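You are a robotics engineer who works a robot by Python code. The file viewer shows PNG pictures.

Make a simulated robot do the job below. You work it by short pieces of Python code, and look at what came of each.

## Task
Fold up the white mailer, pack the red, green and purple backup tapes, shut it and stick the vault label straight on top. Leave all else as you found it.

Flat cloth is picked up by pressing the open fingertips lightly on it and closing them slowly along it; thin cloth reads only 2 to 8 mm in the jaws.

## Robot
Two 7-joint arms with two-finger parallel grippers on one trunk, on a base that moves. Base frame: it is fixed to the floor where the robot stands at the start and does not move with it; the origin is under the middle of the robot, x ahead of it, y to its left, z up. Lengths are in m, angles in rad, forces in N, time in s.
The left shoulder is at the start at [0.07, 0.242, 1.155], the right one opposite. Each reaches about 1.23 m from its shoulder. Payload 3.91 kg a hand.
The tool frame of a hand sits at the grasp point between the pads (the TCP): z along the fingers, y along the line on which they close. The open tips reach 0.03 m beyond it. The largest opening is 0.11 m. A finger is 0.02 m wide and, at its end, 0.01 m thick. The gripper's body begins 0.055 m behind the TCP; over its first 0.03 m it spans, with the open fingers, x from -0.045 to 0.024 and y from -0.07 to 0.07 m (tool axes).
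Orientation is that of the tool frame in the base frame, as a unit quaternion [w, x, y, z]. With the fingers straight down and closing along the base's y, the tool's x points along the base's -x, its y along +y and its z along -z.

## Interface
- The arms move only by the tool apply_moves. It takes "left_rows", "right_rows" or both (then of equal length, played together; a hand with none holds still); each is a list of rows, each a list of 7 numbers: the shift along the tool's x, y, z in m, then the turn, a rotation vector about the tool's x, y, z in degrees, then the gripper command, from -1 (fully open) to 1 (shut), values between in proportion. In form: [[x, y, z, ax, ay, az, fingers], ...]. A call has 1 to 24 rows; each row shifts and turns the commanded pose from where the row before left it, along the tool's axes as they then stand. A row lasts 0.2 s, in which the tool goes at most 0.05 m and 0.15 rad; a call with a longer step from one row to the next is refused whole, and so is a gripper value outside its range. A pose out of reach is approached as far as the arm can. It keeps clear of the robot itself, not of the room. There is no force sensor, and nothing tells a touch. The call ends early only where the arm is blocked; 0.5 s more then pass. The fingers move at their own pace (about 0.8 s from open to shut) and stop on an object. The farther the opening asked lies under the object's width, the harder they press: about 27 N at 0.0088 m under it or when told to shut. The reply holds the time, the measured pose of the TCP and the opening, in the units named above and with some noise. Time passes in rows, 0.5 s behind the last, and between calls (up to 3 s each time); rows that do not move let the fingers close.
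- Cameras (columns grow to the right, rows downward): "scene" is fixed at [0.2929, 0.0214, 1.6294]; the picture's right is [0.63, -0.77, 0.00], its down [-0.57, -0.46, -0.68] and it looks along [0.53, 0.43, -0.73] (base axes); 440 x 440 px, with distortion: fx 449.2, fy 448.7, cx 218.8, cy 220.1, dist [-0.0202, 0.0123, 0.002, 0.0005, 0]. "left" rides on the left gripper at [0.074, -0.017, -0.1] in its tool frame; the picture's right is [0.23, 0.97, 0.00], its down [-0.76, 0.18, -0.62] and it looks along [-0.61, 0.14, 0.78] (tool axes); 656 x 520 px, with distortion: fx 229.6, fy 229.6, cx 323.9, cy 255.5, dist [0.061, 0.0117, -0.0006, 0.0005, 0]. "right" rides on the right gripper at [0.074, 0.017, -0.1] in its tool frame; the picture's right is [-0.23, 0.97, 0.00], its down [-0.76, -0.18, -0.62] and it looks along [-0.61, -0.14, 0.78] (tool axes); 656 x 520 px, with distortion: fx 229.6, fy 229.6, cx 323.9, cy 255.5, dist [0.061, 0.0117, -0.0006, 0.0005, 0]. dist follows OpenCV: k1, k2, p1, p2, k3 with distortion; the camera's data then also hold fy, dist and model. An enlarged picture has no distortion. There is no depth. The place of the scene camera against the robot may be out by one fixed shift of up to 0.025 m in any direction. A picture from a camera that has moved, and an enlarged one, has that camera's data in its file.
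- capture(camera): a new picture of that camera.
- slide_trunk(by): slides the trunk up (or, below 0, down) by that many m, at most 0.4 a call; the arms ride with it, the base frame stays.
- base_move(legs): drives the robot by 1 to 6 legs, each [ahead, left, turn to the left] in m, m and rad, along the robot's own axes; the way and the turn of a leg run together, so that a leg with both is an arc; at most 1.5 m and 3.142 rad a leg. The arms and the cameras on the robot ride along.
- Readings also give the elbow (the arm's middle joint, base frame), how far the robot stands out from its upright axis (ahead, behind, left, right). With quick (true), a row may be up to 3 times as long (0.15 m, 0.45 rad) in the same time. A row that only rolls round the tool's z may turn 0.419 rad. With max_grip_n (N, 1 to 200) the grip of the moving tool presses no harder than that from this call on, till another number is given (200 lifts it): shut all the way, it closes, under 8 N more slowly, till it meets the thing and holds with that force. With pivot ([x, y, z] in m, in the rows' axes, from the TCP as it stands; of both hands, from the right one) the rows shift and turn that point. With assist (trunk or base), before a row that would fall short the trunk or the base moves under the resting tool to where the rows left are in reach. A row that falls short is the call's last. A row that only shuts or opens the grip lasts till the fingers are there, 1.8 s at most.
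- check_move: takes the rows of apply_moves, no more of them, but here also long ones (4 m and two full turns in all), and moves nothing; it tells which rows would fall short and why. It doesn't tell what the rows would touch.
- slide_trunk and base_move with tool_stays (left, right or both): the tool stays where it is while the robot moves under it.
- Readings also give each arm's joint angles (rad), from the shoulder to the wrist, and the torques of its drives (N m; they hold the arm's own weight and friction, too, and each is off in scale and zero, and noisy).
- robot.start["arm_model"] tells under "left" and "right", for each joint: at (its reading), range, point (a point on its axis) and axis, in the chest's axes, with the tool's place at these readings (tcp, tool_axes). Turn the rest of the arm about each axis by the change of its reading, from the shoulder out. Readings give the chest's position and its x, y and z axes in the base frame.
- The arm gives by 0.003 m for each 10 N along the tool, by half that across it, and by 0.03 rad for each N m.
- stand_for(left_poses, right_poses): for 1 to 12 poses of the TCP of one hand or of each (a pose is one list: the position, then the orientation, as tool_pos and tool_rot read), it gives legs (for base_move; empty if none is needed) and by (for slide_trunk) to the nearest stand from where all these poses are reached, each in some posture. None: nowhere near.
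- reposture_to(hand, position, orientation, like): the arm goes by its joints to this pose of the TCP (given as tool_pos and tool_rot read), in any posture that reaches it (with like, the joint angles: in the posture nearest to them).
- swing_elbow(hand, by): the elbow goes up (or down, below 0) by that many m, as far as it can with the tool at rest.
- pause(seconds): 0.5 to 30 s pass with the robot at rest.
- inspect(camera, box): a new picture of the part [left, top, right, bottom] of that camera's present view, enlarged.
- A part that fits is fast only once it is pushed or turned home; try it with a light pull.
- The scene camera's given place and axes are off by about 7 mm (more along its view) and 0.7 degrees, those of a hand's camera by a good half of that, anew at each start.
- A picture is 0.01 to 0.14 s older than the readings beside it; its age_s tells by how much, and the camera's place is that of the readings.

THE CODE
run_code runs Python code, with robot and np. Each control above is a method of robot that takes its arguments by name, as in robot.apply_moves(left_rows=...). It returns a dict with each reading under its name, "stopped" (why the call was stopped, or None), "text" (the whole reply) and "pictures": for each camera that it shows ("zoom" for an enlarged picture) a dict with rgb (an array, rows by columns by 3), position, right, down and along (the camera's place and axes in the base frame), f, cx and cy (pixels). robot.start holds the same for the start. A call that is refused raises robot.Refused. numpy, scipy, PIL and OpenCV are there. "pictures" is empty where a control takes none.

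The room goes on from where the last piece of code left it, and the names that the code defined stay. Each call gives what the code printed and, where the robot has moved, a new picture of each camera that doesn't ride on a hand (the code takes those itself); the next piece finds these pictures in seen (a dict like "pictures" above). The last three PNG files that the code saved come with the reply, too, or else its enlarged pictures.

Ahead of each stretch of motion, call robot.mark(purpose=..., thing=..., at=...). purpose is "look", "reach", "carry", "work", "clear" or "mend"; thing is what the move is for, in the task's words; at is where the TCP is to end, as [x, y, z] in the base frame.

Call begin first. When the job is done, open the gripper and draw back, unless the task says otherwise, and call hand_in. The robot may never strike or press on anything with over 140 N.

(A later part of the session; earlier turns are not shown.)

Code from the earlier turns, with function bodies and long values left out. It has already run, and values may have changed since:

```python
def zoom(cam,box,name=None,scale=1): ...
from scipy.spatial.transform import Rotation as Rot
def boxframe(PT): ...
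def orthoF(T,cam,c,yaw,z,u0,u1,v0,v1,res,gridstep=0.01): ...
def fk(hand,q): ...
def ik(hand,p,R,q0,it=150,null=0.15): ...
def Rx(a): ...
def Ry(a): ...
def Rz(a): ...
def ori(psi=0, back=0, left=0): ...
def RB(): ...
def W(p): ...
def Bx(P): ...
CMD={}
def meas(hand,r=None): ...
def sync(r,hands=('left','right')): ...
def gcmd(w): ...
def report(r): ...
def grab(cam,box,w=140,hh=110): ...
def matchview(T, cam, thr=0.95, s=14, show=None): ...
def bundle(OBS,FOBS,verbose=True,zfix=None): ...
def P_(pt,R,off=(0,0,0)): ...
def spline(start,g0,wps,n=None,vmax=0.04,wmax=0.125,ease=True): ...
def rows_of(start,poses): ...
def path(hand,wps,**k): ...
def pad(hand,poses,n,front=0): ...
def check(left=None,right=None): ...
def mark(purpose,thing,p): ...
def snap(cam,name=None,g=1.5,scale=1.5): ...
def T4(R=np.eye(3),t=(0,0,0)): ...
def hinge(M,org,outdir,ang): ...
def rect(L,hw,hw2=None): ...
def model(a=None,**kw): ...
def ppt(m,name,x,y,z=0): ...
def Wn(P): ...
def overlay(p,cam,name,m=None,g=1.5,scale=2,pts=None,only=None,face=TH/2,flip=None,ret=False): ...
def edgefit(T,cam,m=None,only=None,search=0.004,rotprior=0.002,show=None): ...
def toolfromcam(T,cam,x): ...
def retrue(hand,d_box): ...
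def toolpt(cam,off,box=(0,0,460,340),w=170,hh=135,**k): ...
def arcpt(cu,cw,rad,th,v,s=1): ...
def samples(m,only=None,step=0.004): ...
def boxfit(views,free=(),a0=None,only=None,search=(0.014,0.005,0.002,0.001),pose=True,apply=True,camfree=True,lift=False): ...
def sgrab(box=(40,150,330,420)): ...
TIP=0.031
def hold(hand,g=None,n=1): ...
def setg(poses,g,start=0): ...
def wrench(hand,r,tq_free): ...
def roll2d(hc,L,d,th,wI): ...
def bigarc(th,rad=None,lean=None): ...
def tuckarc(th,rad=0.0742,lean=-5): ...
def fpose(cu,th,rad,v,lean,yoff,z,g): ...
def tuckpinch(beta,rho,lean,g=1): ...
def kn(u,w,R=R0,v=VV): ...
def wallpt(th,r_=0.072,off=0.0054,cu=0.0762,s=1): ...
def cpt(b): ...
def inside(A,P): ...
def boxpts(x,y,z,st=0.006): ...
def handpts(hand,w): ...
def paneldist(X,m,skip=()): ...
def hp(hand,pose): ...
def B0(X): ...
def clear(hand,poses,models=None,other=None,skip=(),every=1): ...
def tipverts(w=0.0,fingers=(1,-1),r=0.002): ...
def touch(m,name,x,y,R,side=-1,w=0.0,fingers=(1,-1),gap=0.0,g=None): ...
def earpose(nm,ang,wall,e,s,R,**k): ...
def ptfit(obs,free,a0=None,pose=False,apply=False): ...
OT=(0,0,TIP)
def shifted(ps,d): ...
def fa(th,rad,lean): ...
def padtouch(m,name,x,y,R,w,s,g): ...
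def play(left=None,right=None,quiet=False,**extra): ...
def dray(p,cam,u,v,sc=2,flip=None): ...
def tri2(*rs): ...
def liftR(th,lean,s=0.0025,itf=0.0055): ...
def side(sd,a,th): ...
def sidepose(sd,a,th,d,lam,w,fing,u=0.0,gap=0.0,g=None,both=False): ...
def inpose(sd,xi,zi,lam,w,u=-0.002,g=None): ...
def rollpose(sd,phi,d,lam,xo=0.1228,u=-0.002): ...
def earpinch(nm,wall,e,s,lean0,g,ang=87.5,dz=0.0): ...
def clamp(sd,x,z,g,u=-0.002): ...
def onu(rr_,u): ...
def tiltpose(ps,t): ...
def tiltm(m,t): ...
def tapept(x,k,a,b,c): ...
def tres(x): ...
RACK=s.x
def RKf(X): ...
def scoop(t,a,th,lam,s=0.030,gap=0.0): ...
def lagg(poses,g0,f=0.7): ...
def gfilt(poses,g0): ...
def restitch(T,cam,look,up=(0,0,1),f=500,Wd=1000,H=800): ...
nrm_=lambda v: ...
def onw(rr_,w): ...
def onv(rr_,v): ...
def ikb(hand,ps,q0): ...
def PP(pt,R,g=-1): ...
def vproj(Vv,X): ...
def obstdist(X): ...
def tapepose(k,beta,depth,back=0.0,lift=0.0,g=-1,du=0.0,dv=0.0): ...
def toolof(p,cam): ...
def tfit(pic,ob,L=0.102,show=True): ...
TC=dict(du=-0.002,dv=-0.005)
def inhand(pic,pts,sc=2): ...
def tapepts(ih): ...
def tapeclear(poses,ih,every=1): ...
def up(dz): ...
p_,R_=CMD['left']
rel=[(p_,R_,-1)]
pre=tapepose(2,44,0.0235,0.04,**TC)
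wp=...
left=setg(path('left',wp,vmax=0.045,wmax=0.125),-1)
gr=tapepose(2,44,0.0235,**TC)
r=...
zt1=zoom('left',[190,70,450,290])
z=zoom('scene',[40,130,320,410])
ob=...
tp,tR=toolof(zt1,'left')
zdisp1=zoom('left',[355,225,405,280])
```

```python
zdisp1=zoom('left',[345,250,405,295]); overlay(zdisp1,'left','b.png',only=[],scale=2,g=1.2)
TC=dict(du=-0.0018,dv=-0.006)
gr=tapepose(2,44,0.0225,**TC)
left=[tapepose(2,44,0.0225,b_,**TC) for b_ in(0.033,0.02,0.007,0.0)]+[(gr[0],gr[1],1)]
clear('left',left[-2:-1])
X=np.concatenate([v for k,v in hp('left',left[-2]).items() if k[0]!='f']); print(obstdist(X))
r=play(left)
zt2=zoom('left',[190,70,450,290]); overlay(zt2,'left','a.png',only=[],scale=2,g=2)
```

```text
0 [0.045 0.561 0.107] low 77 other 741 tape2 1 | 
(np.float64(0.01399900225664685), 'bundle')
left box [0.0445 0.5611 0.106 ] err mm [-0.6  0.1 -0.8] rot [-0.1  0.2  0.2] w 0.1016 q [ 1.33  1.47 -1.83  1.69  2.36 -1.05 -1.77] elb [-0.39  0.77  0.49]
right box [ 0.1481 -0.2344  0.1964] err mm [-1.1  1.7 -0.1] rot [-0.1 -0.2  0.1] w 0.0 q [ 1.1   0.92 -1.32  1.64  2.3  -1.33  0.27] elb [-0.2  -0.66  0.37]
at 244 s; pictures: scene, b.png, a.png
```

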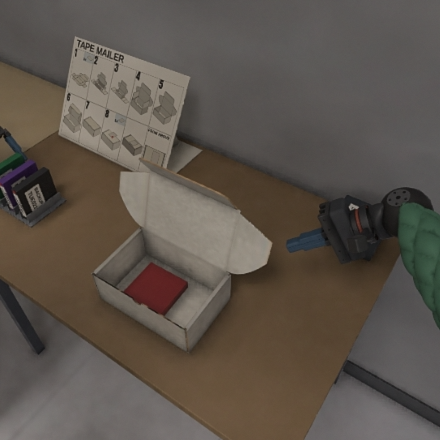

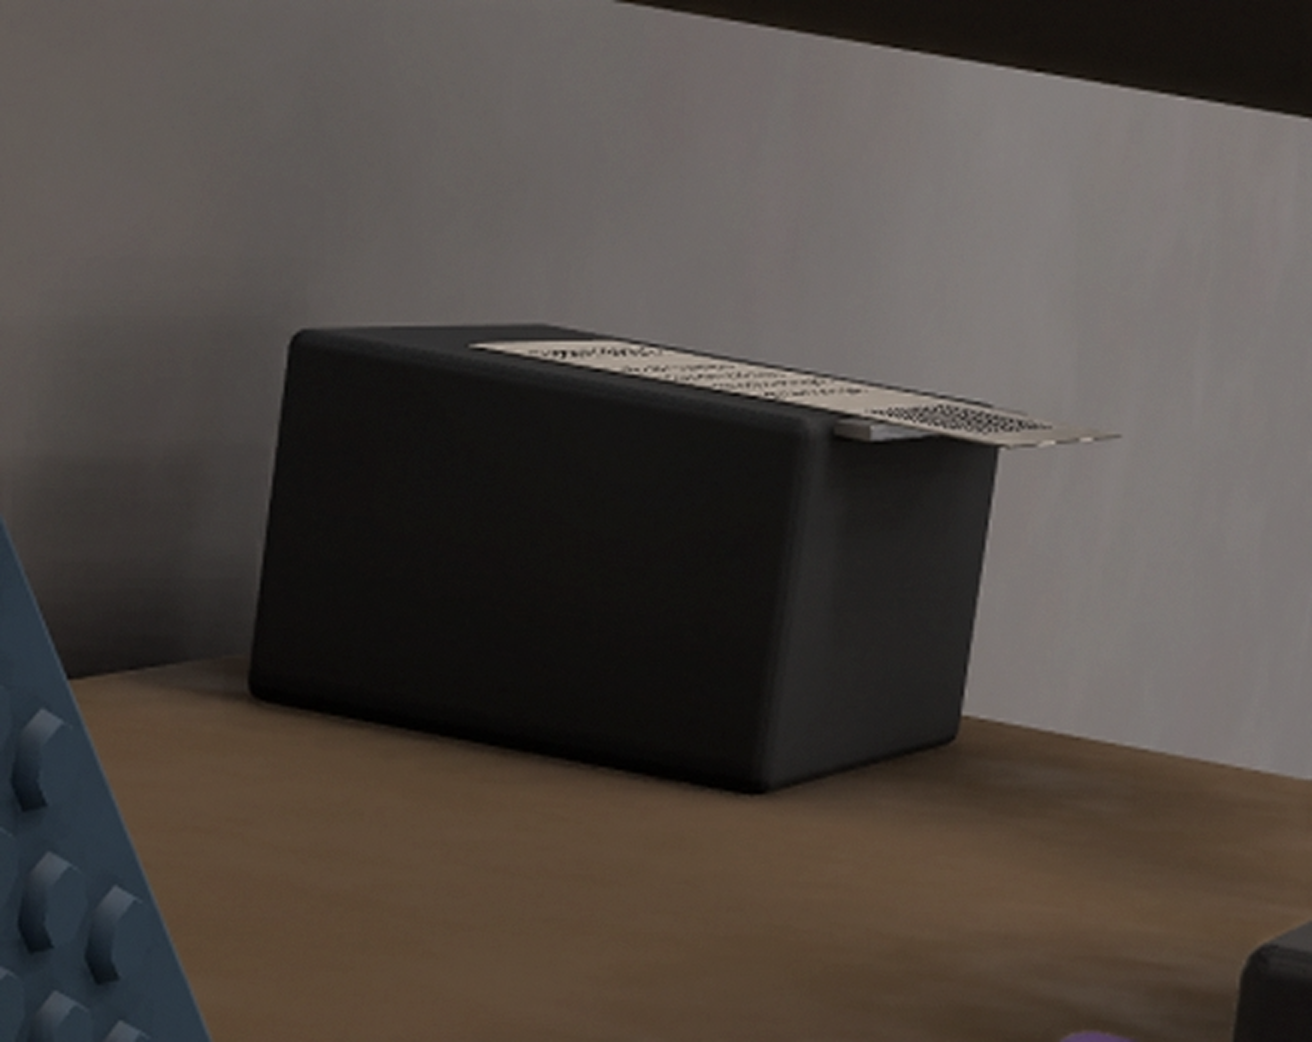

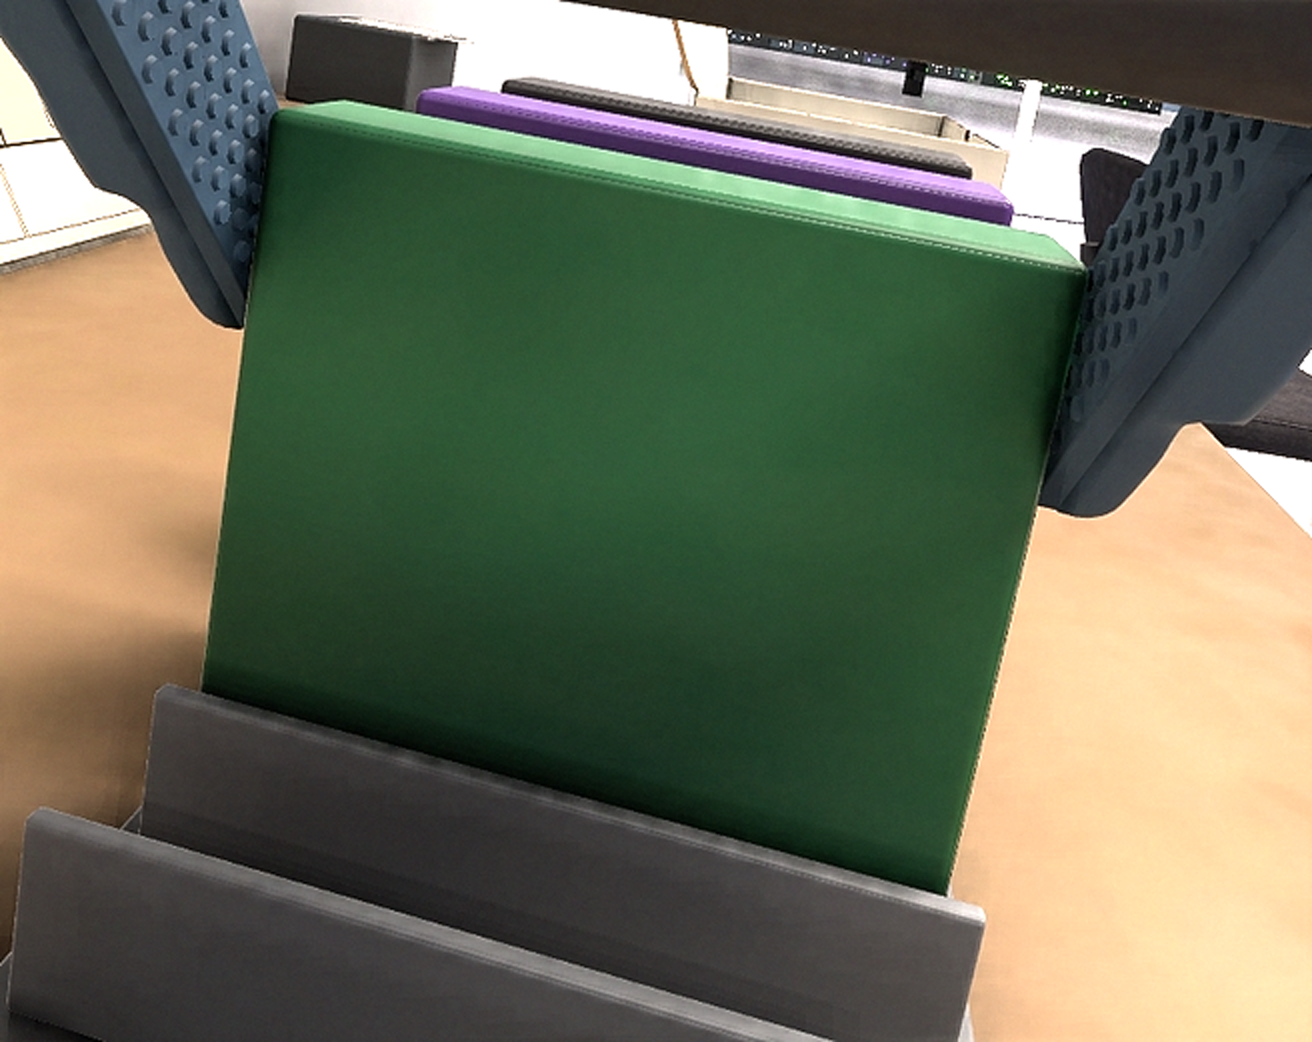

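```python
IH=inhand(zt2,((272,112),(202,690),(1089,270),(946,892)))
INRACK=[0,1]; p_,R_=CMD['left']
wp=[up(0.045),PP((0.040,0.535,0.19),ori(-91,0,32),1),PP((0.022,0.45,0.222),ori(-91,0,13),1),PP((-0.008,0.26,0.196),ori(-90,0,-14),1),PP((-0.010,0.08,0.160),ori(-90,0,-29),1),PP((-0.003,0.002,0.128),ori(-90,0,-32),1)]
left=setg(path('left',wp,vmax=0.043,wmax=0.12),1); print(len(left)); clear('left',left,every=2); tapeclear(left,IH); check(left)
wp2=[PP((-0.0005,-0.003,0.06),ori(-90,0,-34),1),PP((-0.0005,-0.004,0.0370),ori(-90,0,-37),1)]
l2=setg(spline(left[-1],1,wp2,vmax=0.02),1); clear('left',l2); tapeclear(l2,IH)
```

```text
[[-0.0082  0.0042]
 [ 0.0483  0.0625]
 [-0.0089  0.0055]
 [ 0.0478  0.0647]] angle 43.9 tip: under top 0.0248, in from near face 0.0120
21
0 [0.045 0.561 0.117] low 87 other 746 bundle 23 | 
2 [0.044 0.559 0.182] low 151 other 741 tape1 59 | 
4 [0.036 0.536 0.231] low 198 other 724 tape1 93 | 
6 [0.024 0.466 0.252] low 219 other 661 tape0 112 | 
8 [0.012 0.395 0.248] low 216 other 582 tape0 112 | 
10 [0.    0.319 0.237] low 205 other 499 tape0 141 | 
12 [-0.009  0.242  0.224] low 191 other 417 tape0 194 | 
14 [-0.012  0.167  0.211] low 178 other 337 tape0 258 | 
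16 [-0.011  0.092  0.195] low 162 other 257 card 321 | 
18 [-0.007  0.02   0.17 ] low 138 other 179 disp 351 | 
20 [-0.003 -0.014  0.154] low 122 other 141 disp 323 | 
0 tape low 0.014 v 0.529 0.553 0.341 dL 0.0 dividers
1 tape low 0.042 v 0.529 0.553 0.34 dL 0.009 dividers
2 tape low 0.077 v 0.527 0.559 0.338 dL 0.028 tape1
3 tape low 0.106 v 0.521 0.564 0.333 dL 0.035 tape1
4 tape low 0.123 v 0.505 0.558 0.318 dL 0.034 tape1
5 tape low 0.137 v 0.473 0.536 0.288 dL 0.031 tape1
6 tape low 0.147 v 0.437 0.509 0.254 dL 0.039 tape1
7 tape low 0.149 v 0.404 0.483 0.222 dL 0.042 tape0
8 tape low 0.149 v 0.369 0.454 0.189 dL 0.041 tape0
9 tape low 0.148 v 0.333 0.423 0.156 dL 0.047 tape0
10 tape low 0.146 v 0.296 0.391 0.124 dL 0.068 tape0
11 tape low 0.145 v 0.260 0.358 0.095 dL 0.092 tape0
12 tape low 0.144 v 0.224 0.325 0.074 dL 0.12 tape0
13 tape low 0.142 v 0.188 0.291 0.065 dL 0.151 tape0
14 tape low 0.139 v 0.151 0.256 0.059 dL 0.184 tape0
15 tape low 0.136 v 0.115 0.221 0.054 dL 0.217 tape0
16 tape low 0.131 v 0.079 0.186 0.048 dL 0.25 tape0
17 tape low 0.125 v 0.044 0.152 0.038 rL 0.282 card
18 tape low 0.113 v 0.010 0.117 0.021 rL 0.289 card
19 tape low 0.103 v -0.016 0.092 0.024 F 0.295 card
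20 tape low 0.099 v -0.024 0.083 0.023 F 0.298 card
every row is in reach
0 [-0.003 -0.015  0.147] low 115 other 138 disp 320 | 
1 [-0.002 -0.017  0.129] low 97 other 132 disp 312 | 
2 [-0.001 -0.018  0.108] low 76 other 129 disp 303 | 
3 [-0.001 -0.02   0.087] low 56 other 120 disp 296 |  body:lid18
4 [-0.    -0.022  0.069] low 37 other 109 disp 288 |  body:F12
5 [-0.    -0.023  0.062] low 30 other 106 disp 285 |  body:F8
0 tape low 0.093 v -0.025 0.083 0.022 F 0.296 card
1 tape low 0.075 v -0.026 0.081 0.023 F 0.292 card
2 tape low 0.055 v -0.028 0.080 0.023 F 0.287 card
3 tape low 0.035 v -0.029 0.078 0.024 F 0.283 card
4 tape low 0.020 v -0.030 0.078 0.018 base 0.28 card
5 tape low 0.015 v -0.030 0.078 0.012 base 0.279 card
at 244 s; pictures: scene
```

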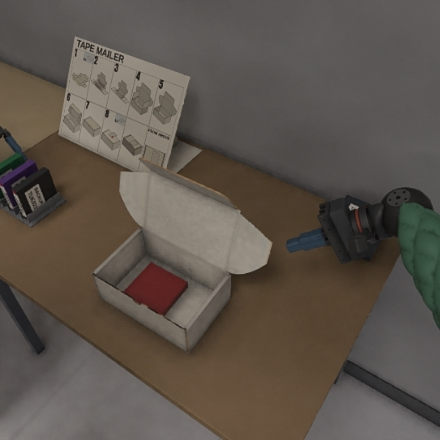

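```python
wp=[up(0.045),PP((0.040,0.535,0.19),ori(-91,0,32),1),PP((0.022,0.45,0.222),ori(-91,0,13),1),PP((-0.008,0.26,0.196),ori(-90,0,-14),1),PP((-0.008,0.075,0.160),ori(-90,0,-29),1),PP((-0.002,0.003,0.125),ori(-90,0,-33),1),PP((0.0,-0.003,0.085),ori(-90,0,-35),1)]
l1=setg(path('left',wp,vmax=0.043,wmax=0.12),1)
# blend: keep moving into a gentle last stretch
l2=[PP((0.0,-0.003,w_),ori(-90,0,a_),1) for w_,a_ in((0.072,-35.5),(0.058,-36),(0.046,-36.5),(0.038,-37),(0.0348,-37))]
left=l1[:-1]+[PP((0.0,-0.003,0.084),ori(-90,0,-35),1)]+l2
clear('left',left[-10:]); tapeclear(left[-12:],IH); check(left)
print([round(float(np.linalg.norm(b[0]-a[0])),3) for a,b in zip(left,left[1:])])
```

```text
0 [-0.008  0.052  0.185] low 152 other 214 card 338 | 
1 [-0.005  0.01   0.17 ] low 138 other 169 disp 344 | 
2 [-0.002 -0.015  0.149] low 117 other 137 disp 320 | 
3 [-0.    -0.02   0.121] low 90 other 126 disp 306 | 
4 [ 0.    -0.021  0.109] low 78 other 125 disp 301 | 
5 [ 0.    -0.021  0.097] low 66 other 119 disp 297 | 
6 [ 0.    -0.021  0.083] low 52 other 113 disp 292 |  body:lid16
7 [ 0.    -0.021  0.071] low 40 other 109 disp 288 |  body:lid12
8 [ 0.    -0.022  0.063] low 31 other 107 disp 285 |  body:F9
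9 [ 0.    -0.022  0.06 ] low 28 other 106 disp 285 |  body:F9
0 tape low 0.136 v 0.111 0.217 0.052 dL 0.22 tape0
1 tape low 0.132 v 0.076 0.182 0.047 dL 0.254 tape0
2 tape low 0.125 v 0.040 0.147 0.038 rL 0.281 card
3 tape low 0.114 v 0.000 0.107 0.025 rL 0.291 card
4 tape low 0.096 v -0.024 0.084 0.023 F 0.295 card
5 tape low 0.070 v -0.029 0.079 0.024 F 0.291 card
6 tape low 0.059 v -0.029 0.078 0.024 F 0.288 card
7 tape low 0.048 v -0.029 0.078 0.024 F 0.285 card
8 tape low 0.035 v -0.029 0.078 0.024 F 0.282 card
9 tape low 0.023 v -0.029 0.078 0.02 base 0.28 card
10 tape low 0.016 v -0.029 0.079 0.013 base 0.278 card
11 tape low 0.013 v -0.029 0.079 0.01 base 0.277 card
every row is in reach
[0.029, 0.037, 0.032, 0.025, 0.036, 0.039, 0.035, 0.037, 0.039, 0.04, 0.04, 0.039, 0.039, 0.039, 0.039, 0.038, 0.038, 0.044, 0.033, 0.028, 0.012, 0.012, 0.014, 0.012, 0.008, 0.003]
at 244 s; pictures: scene
```

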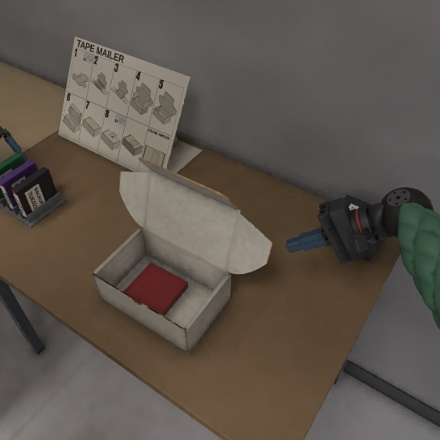

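```python
wp=[up(0.045),PP((0.040,0.535,0.19),ori(-91,0,32),1),PP((0.022,0.45,0.222),ori(-91,0,13),1),PP((-0.008,0.26,0.196),ori(-90,0,-14),1),PP((-0.008,0.075,0.160),ori(-90,0,-29),1),PP((-0.001,0.0,0.122),ori(-90,0,-33),1)]
l1=setg(path('left',wp,vmax=0.043,wmax=0.12),1)
l2=[PP((0.0,-0.003,w_),ori(-90,0,a_),1) for w_,a_ in((0.110,-34),(0.090,-35),(0.070,-36),(0.054,-36.5),(0.043,-37),(0.037,-37),(0.0348,-37))]
tapeclear(l1[-4:],IH)
mark('carry','green backup tape',l2[-1][0])
r=play(l1)
if not r.get('bad') and abs(r['left_width']-0.1016)<0.002 and abs(Bx(meas('left')[0])[0])<0.0035:
    r=play(l2); print(r['left_joint torques'])
pl=snap('left'); overlay(pl,'left','a.png',only=['F','B','base','rR','rL'],scale=2)
z=zoom('scene',[40,130,320,410]); overlay(z,'scene','b.png',only=['F','B','base','rR','rL','lid'])
```

```text
0 tape low 0.125 v 0.040 0.147 0.037 rL 0.281 card
1 tape low 0.111 v 0.006 0.114 0.02 rL 0.288 card
2 tape low 0.099 v -0.018 0.089 0.024 F 0.293 card
3 tape low 0.094 v -0.026 0.081 0.024 F 0.296 card
left box [-0.0015 -0.0163  0.1461] err mm [-0.5  0.6 -1.9] rot [-0.3  0.2  0.3] w 0.1016 q [ 1.6   0.27 -2.    1.97  1.52 -1.73  0.18] elb [0.04 0.34 0.51]
right box [ 0.1492 -0.2367  0.1965] err mm [ 0.1 -0.6  0. ] rot [ 0.1 -0.2 -0.1] w 0.0 q [ 1.11  0.92 -1.32  1.65  2.3  -1.33  0.28] elb [-0.2  -0.66  0.37]
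left box [ 0.0003 -0.021   0.0584] err mm [ 0.3  0.7 -1.2] rot [ 0.8 -0.   0.2] w 0.102 q [ 1.5   0.19 -2.09  1.85  1.45 -1.73  0.18] elb [0.04 0.3  0.46]
right box [ 0.1492 -0.2369  0.1964] err mm [ 0.  -0.8 -0.1] rot [ 0.1 -0.2 -0.1] w 0.0 q [ 1.11  0.92 -1.32  1.65  2.3  -1.33  0.28] elb [-0.2  -0.66  0.37]
[47.19, 3.56, 10.75, 3.23, 0.06, -0.58, -0.37]
at 251 s; pictures: scene, a.png, b.png
```

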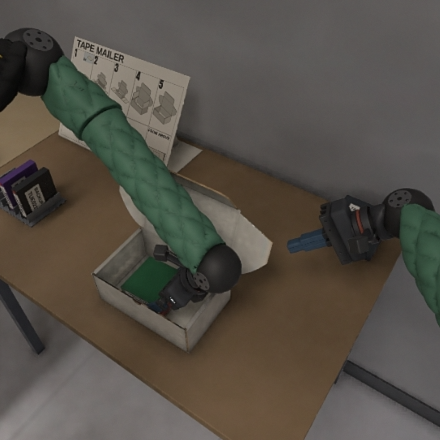

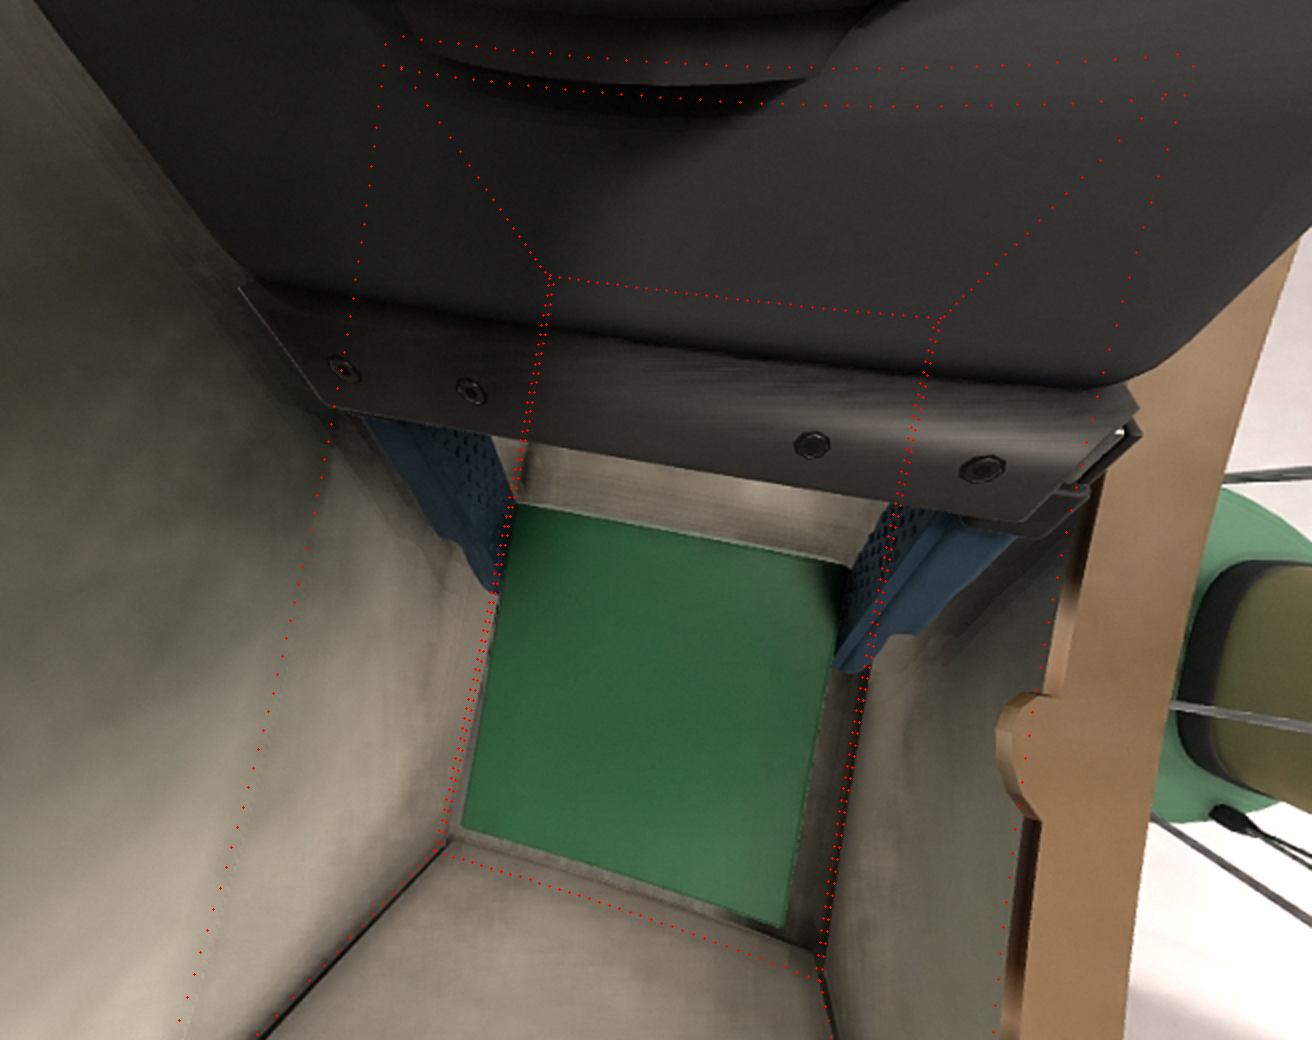

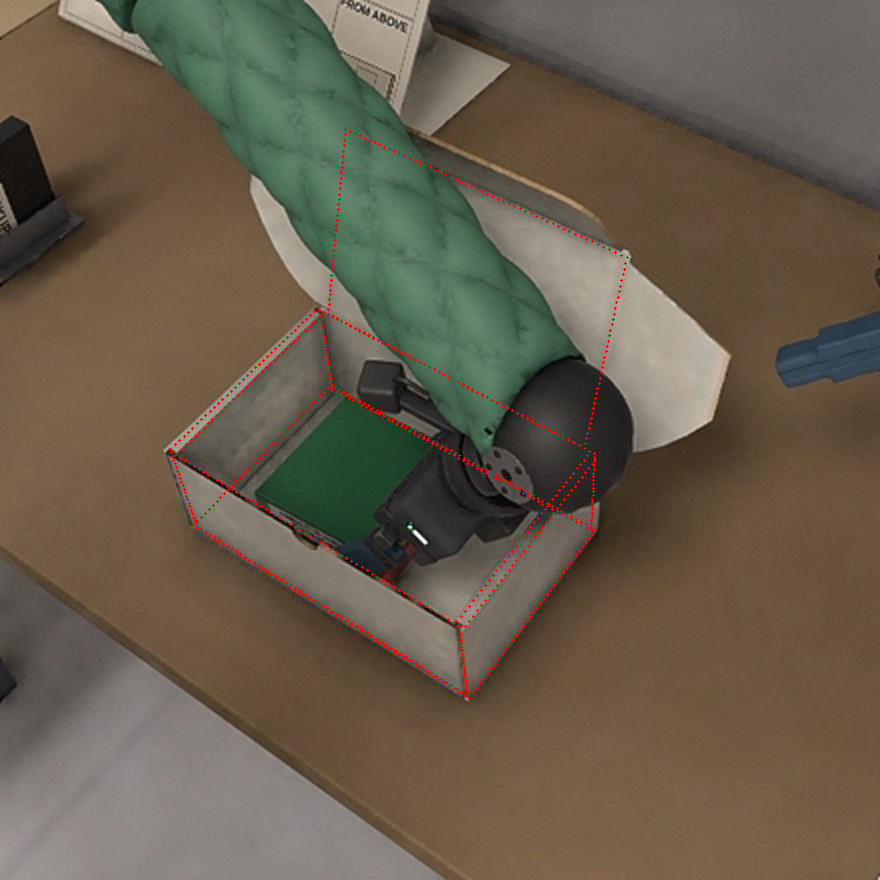

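```python
INRACK=[0,1]
p_,R_=CMD['left']
rel=[(p_,R_,-1)]
BETA=48
pre=tapepose(1,BETA,0.0225,0.04,**TC); gr=tapepose(1,BETA,0.0225,**TC)
wp=[PP((-0.001,-0.001,0.085),ori(-90,0,-34),-1),PP((-0.008,0.025,0.135),ori(-90,0,-27),-1),PP((-0.012,0.15,0.162),ori(-90,0,-10),-1),PP((0.014,0.36,0.172),ori(-91,0,22),-1),PP((0.036,0.468,0.150),ori(-91,0,42),-1),pre]
print(Bx(pre[0]+pre[1]@np.array(OT)))
left=setg(path('left',wp,vmax=0.045,wmax=0.125),-1); print(len(left)); clear('left',left); check(left)
X=np.concatenate([v for k,v in hp('left',gr).items() if k[0]!='f']); print(obstdist(X))
```

```text
[0.0439 0.5171 0.1113]
18
0 [-0.    -0.021  0.071] low 39 other 109 disp 288 |  f+:B6 f-:F6 body:lid12
1 [-0.001 -0.019  0.102] low 70 other 124 disp 300 |  f+:B8 f-:F5
2 [-0.004 -0.006  0.143] low 111 other 149 disp 325 | 
3 [-0.009  0.021  0.168] low 135 other 189 card 320 | 
4 [-0.013  0.058  0.18 ] low 147 other 236 card 306 | 
5 [-0.014  0.103  0.188] low 155 other 284 card 290 | 
6 [-0.012  0.147  0.193] low 160 other 329 tape0 275 | 
7 [-0.007  0.188  0.195] low 163 other 372 tape0 238 | 
8 [-0.003  0.23   0.197] low 165 other 417 tape0 201 | 
9 [0.002 0.272 0.199] low 166 other 462 tape0 165 | 
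10 [0.007 0.314 0.2  ] low 167 other 505 tape0 130 | 
11 [0.012 0.355 0.201] low 167 other 542 tape0 98 | 
12 [0.018 0.396 0.199] low 166 other 579 tape0 72 | 
13 [0.025 0.436 0.191] low 159 other 616 tape0 52 | 
14 [0.033 0.474 0.179] low 147 other 651 tape0 41 | 
15 [0.039 0.509 0.161] low 131 other 684 tape1 24 | 
16 [0.043 0.532 0.14 ] low 111 other 708 tape1 10 | 
17 [0.045 0.54  0.132] low 103 other 716 tape1 10 | 
every row is in reach
(np.float64(0.05616958017381439), 'tape1')
at 251 s; pictures: scene
```

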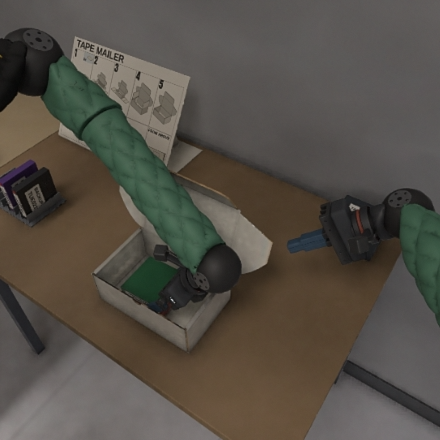

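```python
mark('clear','green backup tape',left[2][0])
r=play(rel+left[:3],quiet=True); print(r['left_width'])
if not r.get('bad'):
    mark('reach','purple backup tape',gr[0])
    r=play(left[3:])
zt1=zoom('left',[190,70,450,290]); overlay(zt1,'left','a.png',only=[],scale=2,g=2)
z=zoom('scene',[40,130,320,410]); overlay(z,'scene','c.png',only=['F','B','base','rR','rL','lid'])
```

```text
0.1098
left box [0.0431 0.5417 0.1313] err mm [-1.4  1.6 -0.7] rot [-0.1 -0.1  0.1] w 0.1098 q [ 1.38  1.48 -1.86  1.72  2.43 -1.06 -1.77] elb [-0.4   0.78  0.49]
right box [ 0.149  -0.2351  0.1969] err mm [-0.2  1.   0.4] rot [ 0.  -0.1 -0. ] w 0.0 q [ 1.11  0.92 -1.32  1.64  2.3  -1.33  0.27] elb [-0.2  -0.66  0.36]
at 257 s; pictures: scene, a.png, c.png
```

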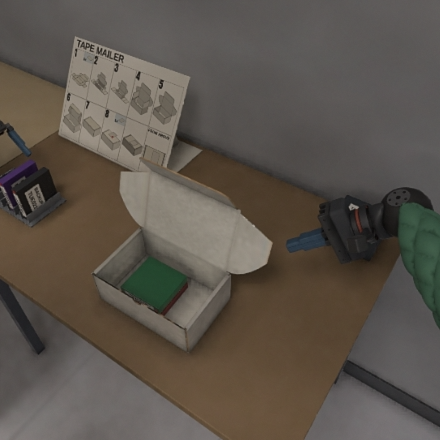

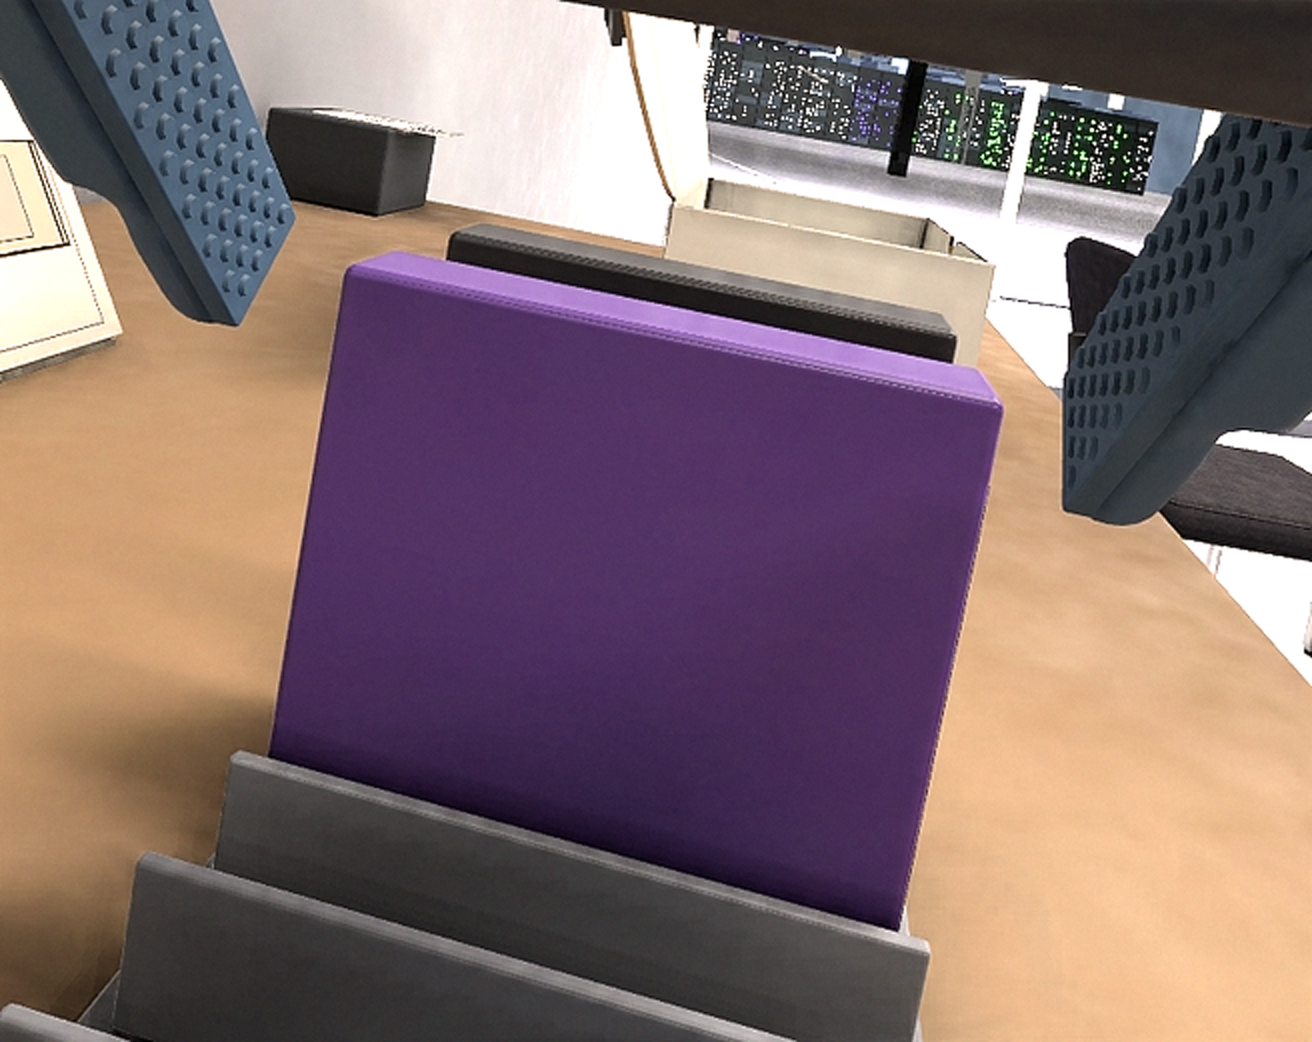

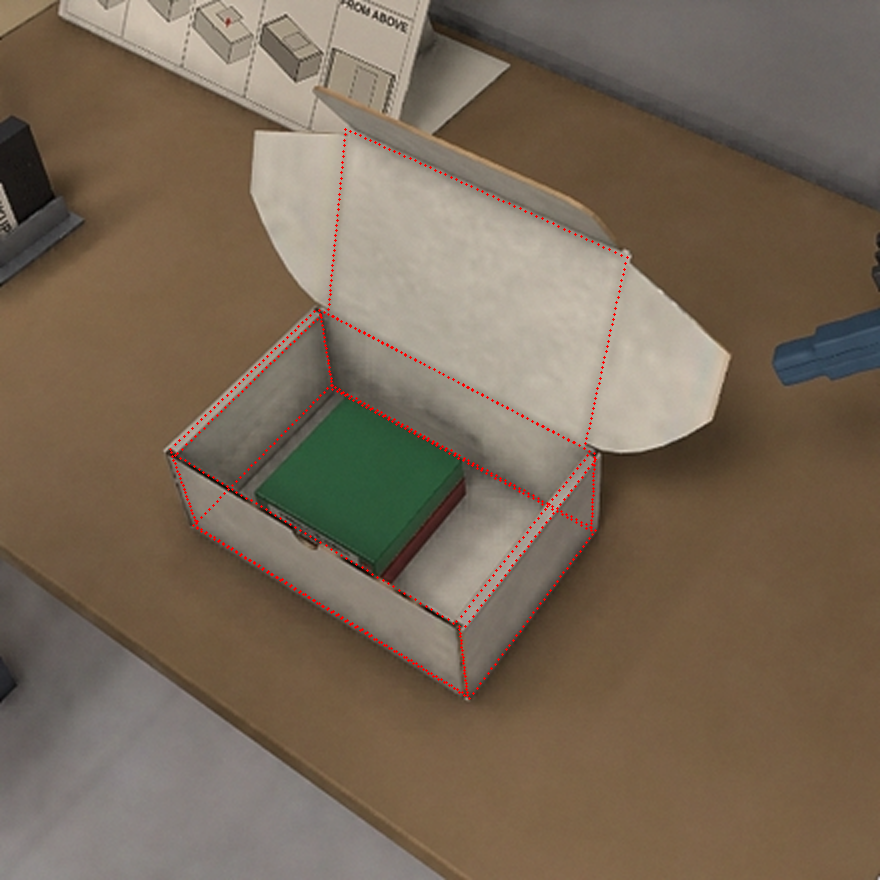

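```python
zdisp2=zoom('left',[350,235,410,280])
TC=dict(du=-0.0021,dv=-0.006)
gr=tapepose(1,BETA,0.0225,**TC)
left=[tapepose(1,BETA,0.0225,b_,**TC) for b_ in(0.033,0.02,0.007,0.0)]+[(gr[0],gr[1],1)]
r=play(left)
zt2=zoom('left',[190,70,450,290]); overlay(zt2,'left','a.png',only=[],scale=2,g=2)
```

```text
left box [0.0412 0.5113 0.1047] err mm [-2.2  0.9 -0.5] rot [-0.1  0.1 -0. ] w 0.1015 q [ 1.41  1.44 -1.94  1.74  2.44 -0.99 -1.78] elb [-0.38  0.77  0.49]
right box [ 0.149  -0.2352  0.1968] err mm [-0.2  0.9  0.3] rot [ 0.  -0.1 -0. ] w 0.0 q [ 1.11  0.92 -1.32  1.64  2.3  -1.33  0.27] elb [-0.2  -0.66  0.36]
at 260 s; pictures: scene, a.png
```

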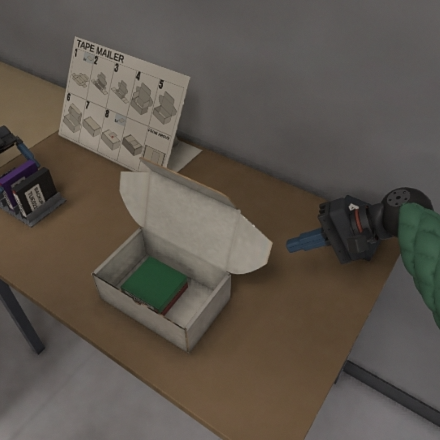

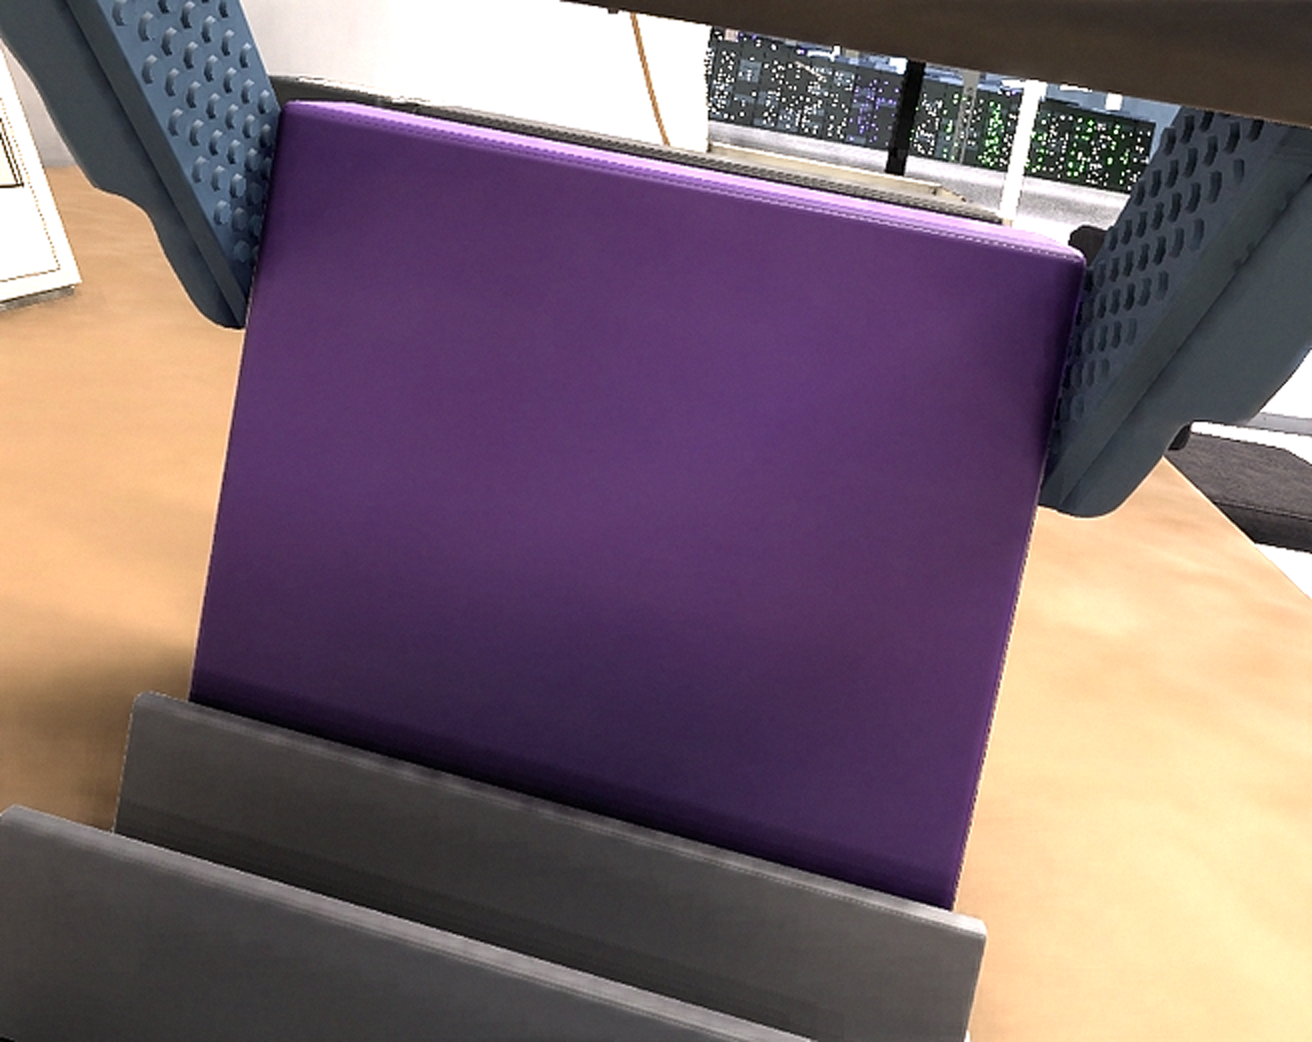

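```python
IH=inhand(zt2,((282,105),(190,698),(1087,258),(951,908)))
INRACK=[0]; p_,R_=CMD['left']
tipin=(np.array((0,TIP))-IH[0])@IH[2]; wf=0.0027+3*0.0215-tipin+0.001; print(wf)
wp=[up(0.045),PP((0.039,0.485,0.19),ori(-91,0,35),1),PP((0.020,0.40,0.218),ori(-91,0,14),1),PP((-0.008,0.23,0.192),ori(-90,0,-14),1),PP((-0.008,0.07,0.157),ori(-90,0,-30),1),PP((-0.001,0.0,0.122),ori(-90,0,-35),1)]
l1=setg(path('left',wp,vmax=0.043,wmax=0.12),1); print(len(l1)); clear('left',l1,every=2); tapeclear(l1,IH)
l2=[PP((0.0,-0.003,w_),ori(-90,0,a_),1) for w_,a_ in((0.111,-36),(0.093,-37.5),(0.076,-39),(0.064,-40),(wf+0.002,-40),(wf,-40))]
clear('left',l2); tapeclear(l2,IH); check(l1+l2)
```

```text
[[-0.0105  0.0054]
 [ 0.05    0.0598]
 [-0.0111  0.0061]
 [ 0.0498  0.0612]] angle 48.0 tip: under top 0.0249, in from near face 0.0115
0.056686730130255186
20
0 [0.043 0.51  0.116] low 87 other 695 tape0 26 | 
2 [0.042 0.509 0.181] low 151 other 690 tape0 59 | 
4 [0.036 0.492 0.226] low 194 other 679 tape0 91 | 
6 [0.024 0.429 0.247] low 213 other 624 tape0 106 | 
8 [0.012 0.359 0.245] low 212 other 549 tape0 124 | 
10 [-0.001  0.281  0.233] low 200 other 463 tape0 168 | 
12 [-0.01   0.203  0.219] low 186 other 378 tape0 228 | 
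14 [-0.011  0.126  0.203] low 170 other 294 tape0 294 | 
16 [-0.008  0.051  0.183] low 150 other 212 card 338 | 
18 [-0.002 -0.009  0.152] low 121 other 141 disp 323 | 
19 [-0.001 -0.018  0.147] low 116 other 131 disp 316 | 
0 tape low 0.014 v 0.476 0.500 0.289 dL 0.0 dividers
1 tape low 0.043 v 0.476 0.500 0.287 dL 0.01 dividers
2 tape low 0.077 v 0.475 0.508 0.286 dL 0.028 tape0
3 tape low 0.104 v 0.470 0.514 0.282 dL 0.036 tape0
4 tape low 0.120 v 0.459 0.513 0.272 dL 0.039 tape0
5 tape low 0.133 v 0.431 0.495 0.246 dL 0.032 tape0
6 tape low 0.142 v 0.397 0.471 0.214 dL 0.034 tape0
7 tape low 0.146 v 0.365 0.446 0.184 dL 0.039 tape0
8 tape low 0.147 v 0.331 0.419 0.153 dL 0.05 tape0
9 tape low 0.147 v 0.295 0.388 0.121 dL 0.071 tape0
10 tape low 0.146 v 0.257 0.355 0.091 dL 0.095 tape0
11 tape low 0.145 v 0.221 0.322 0.07 dL 0.123 tape0
12 tape low 0.144 v 0.185 0.289 0.062 dL 0.154 tape0
13 tape low 0.142 v 0.148 0.253 0.058 dL 0.187 tape0
14 tape low 0.139 v 0.111 0.218 0.053 dL 0.221 tape0
15 tape low 0.135 v 0.075 0.183 0.048 dL 0.254 tape0
16 tape low 0.130 v 0.040 0.148 0.042 rL 0.282 card
17 tape low 0.118 v 0.007 0.114 0.026 rL 0.289 card
18 tape low 0.106 v -0.018 0.089 0.028 F 0.294 card
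19 tape low 0.102 v -0.026 0.081 0.026 F 0.296 card
0 [ 0.    -0.021  0.136] low 105 other 124 disp 309 | 
1 [-0.    -0.022  0.118] low 86 other 121 disp 301 | 
2 [ 0.    -0.023  0.1  ] low 69 other 113 disp 294 | 
3 [ 0.    -0.023  0.088] low 57 other 107 disp 289 |  body:lid16
4 [ 0.    -0.023  0.082] low 52 other 105 disp 287 |  body:lid15
5 [ 0.    -0.023  0.08 ] low 50 other 105 disp 287 |  body:lid14
0 tape low 0.093 v -0.029 0.078 0.025 F 0.295 card
1 tape low 0.077 v -0.029 0.078 0.024 F 0.291 card
2 tape low 0.062 v -0.028 0.078 0.024 F 0.287 card
3 tape low 0.051 v -0.028 0.078 0.024 F 0.285 card
4 tape low 0.046 v -0.028 0.078 0.024 F 0.284 card
5 tape low 0.044 v -0.028 0.078 0.024 F 0.283 card
every row is in reach
at 260 s; pictures: scene
```

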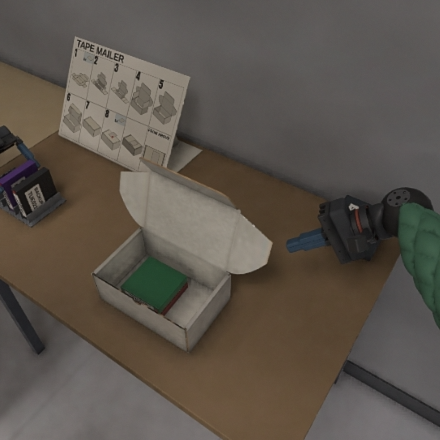

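```python
mark('carry','purple backup tape',l2[-1][0])
r=play(l1)
if not r.get('bad') and abs(r['left_width']-0.1016)<0.002 and abs(Bx(meas('left')[0])[0])<0.004:
    r=play(l2); print(r['left_joint torques'])
pl=snap('left'); overlay(pl,'left','a.png',only=['F','B','base','rR','rL'],scale=2)
z=zoom('scene',[40,130,320,410]); overlay(z,'scene','b.png',only=['F','B','base','rR','rL','lid'])
```

```text
left box [-0.0031 -0.0143  0.1471] err mm [-2.1  3.5 -0.3] rot [0.1 0.  0.2] w 0.1015 q [ 1.59  0.26 -2.01  1.96  1.52 -1.76  0.19] elb [0.04 0.33 0.51]
right box [ 0.1474 -0.2365  0.1963] err mm [-1.7 -0.4 -0.2] rot [ 0.2 -0.2  0. ] w 0.0 q [ 1.11  0.92 -1.33  1.65  2.3  -1.32  0.27] elb [-0.2  -0.66  0.37]
left box [ 0.0002 -0.0216  0.0804] err mm [ 0.2  1.3 -0. ] rot [0.  0.1 0.4] w 0.1015 q [ 1.53  0.18 -2.09  1.86  1.49 -1.77  0.19] elb [0.04 0.3  0.47]
right box [ 0.1475 -0.2367  0.1962] err mm [-1.7 -0.6 -0.3] rot [ 0.2 -0.2  0. ] w 0.0 q [ 1.12  0.92 -1.32  1.65  2.3  -1.33  0.28] elb [-0.2  -0.66  0.36]
[49.65, 2.54, 11.99, 3.3, 0.55, -1.66, -0.29]
at 267 s; pictures: scene, a.png, b.png
```

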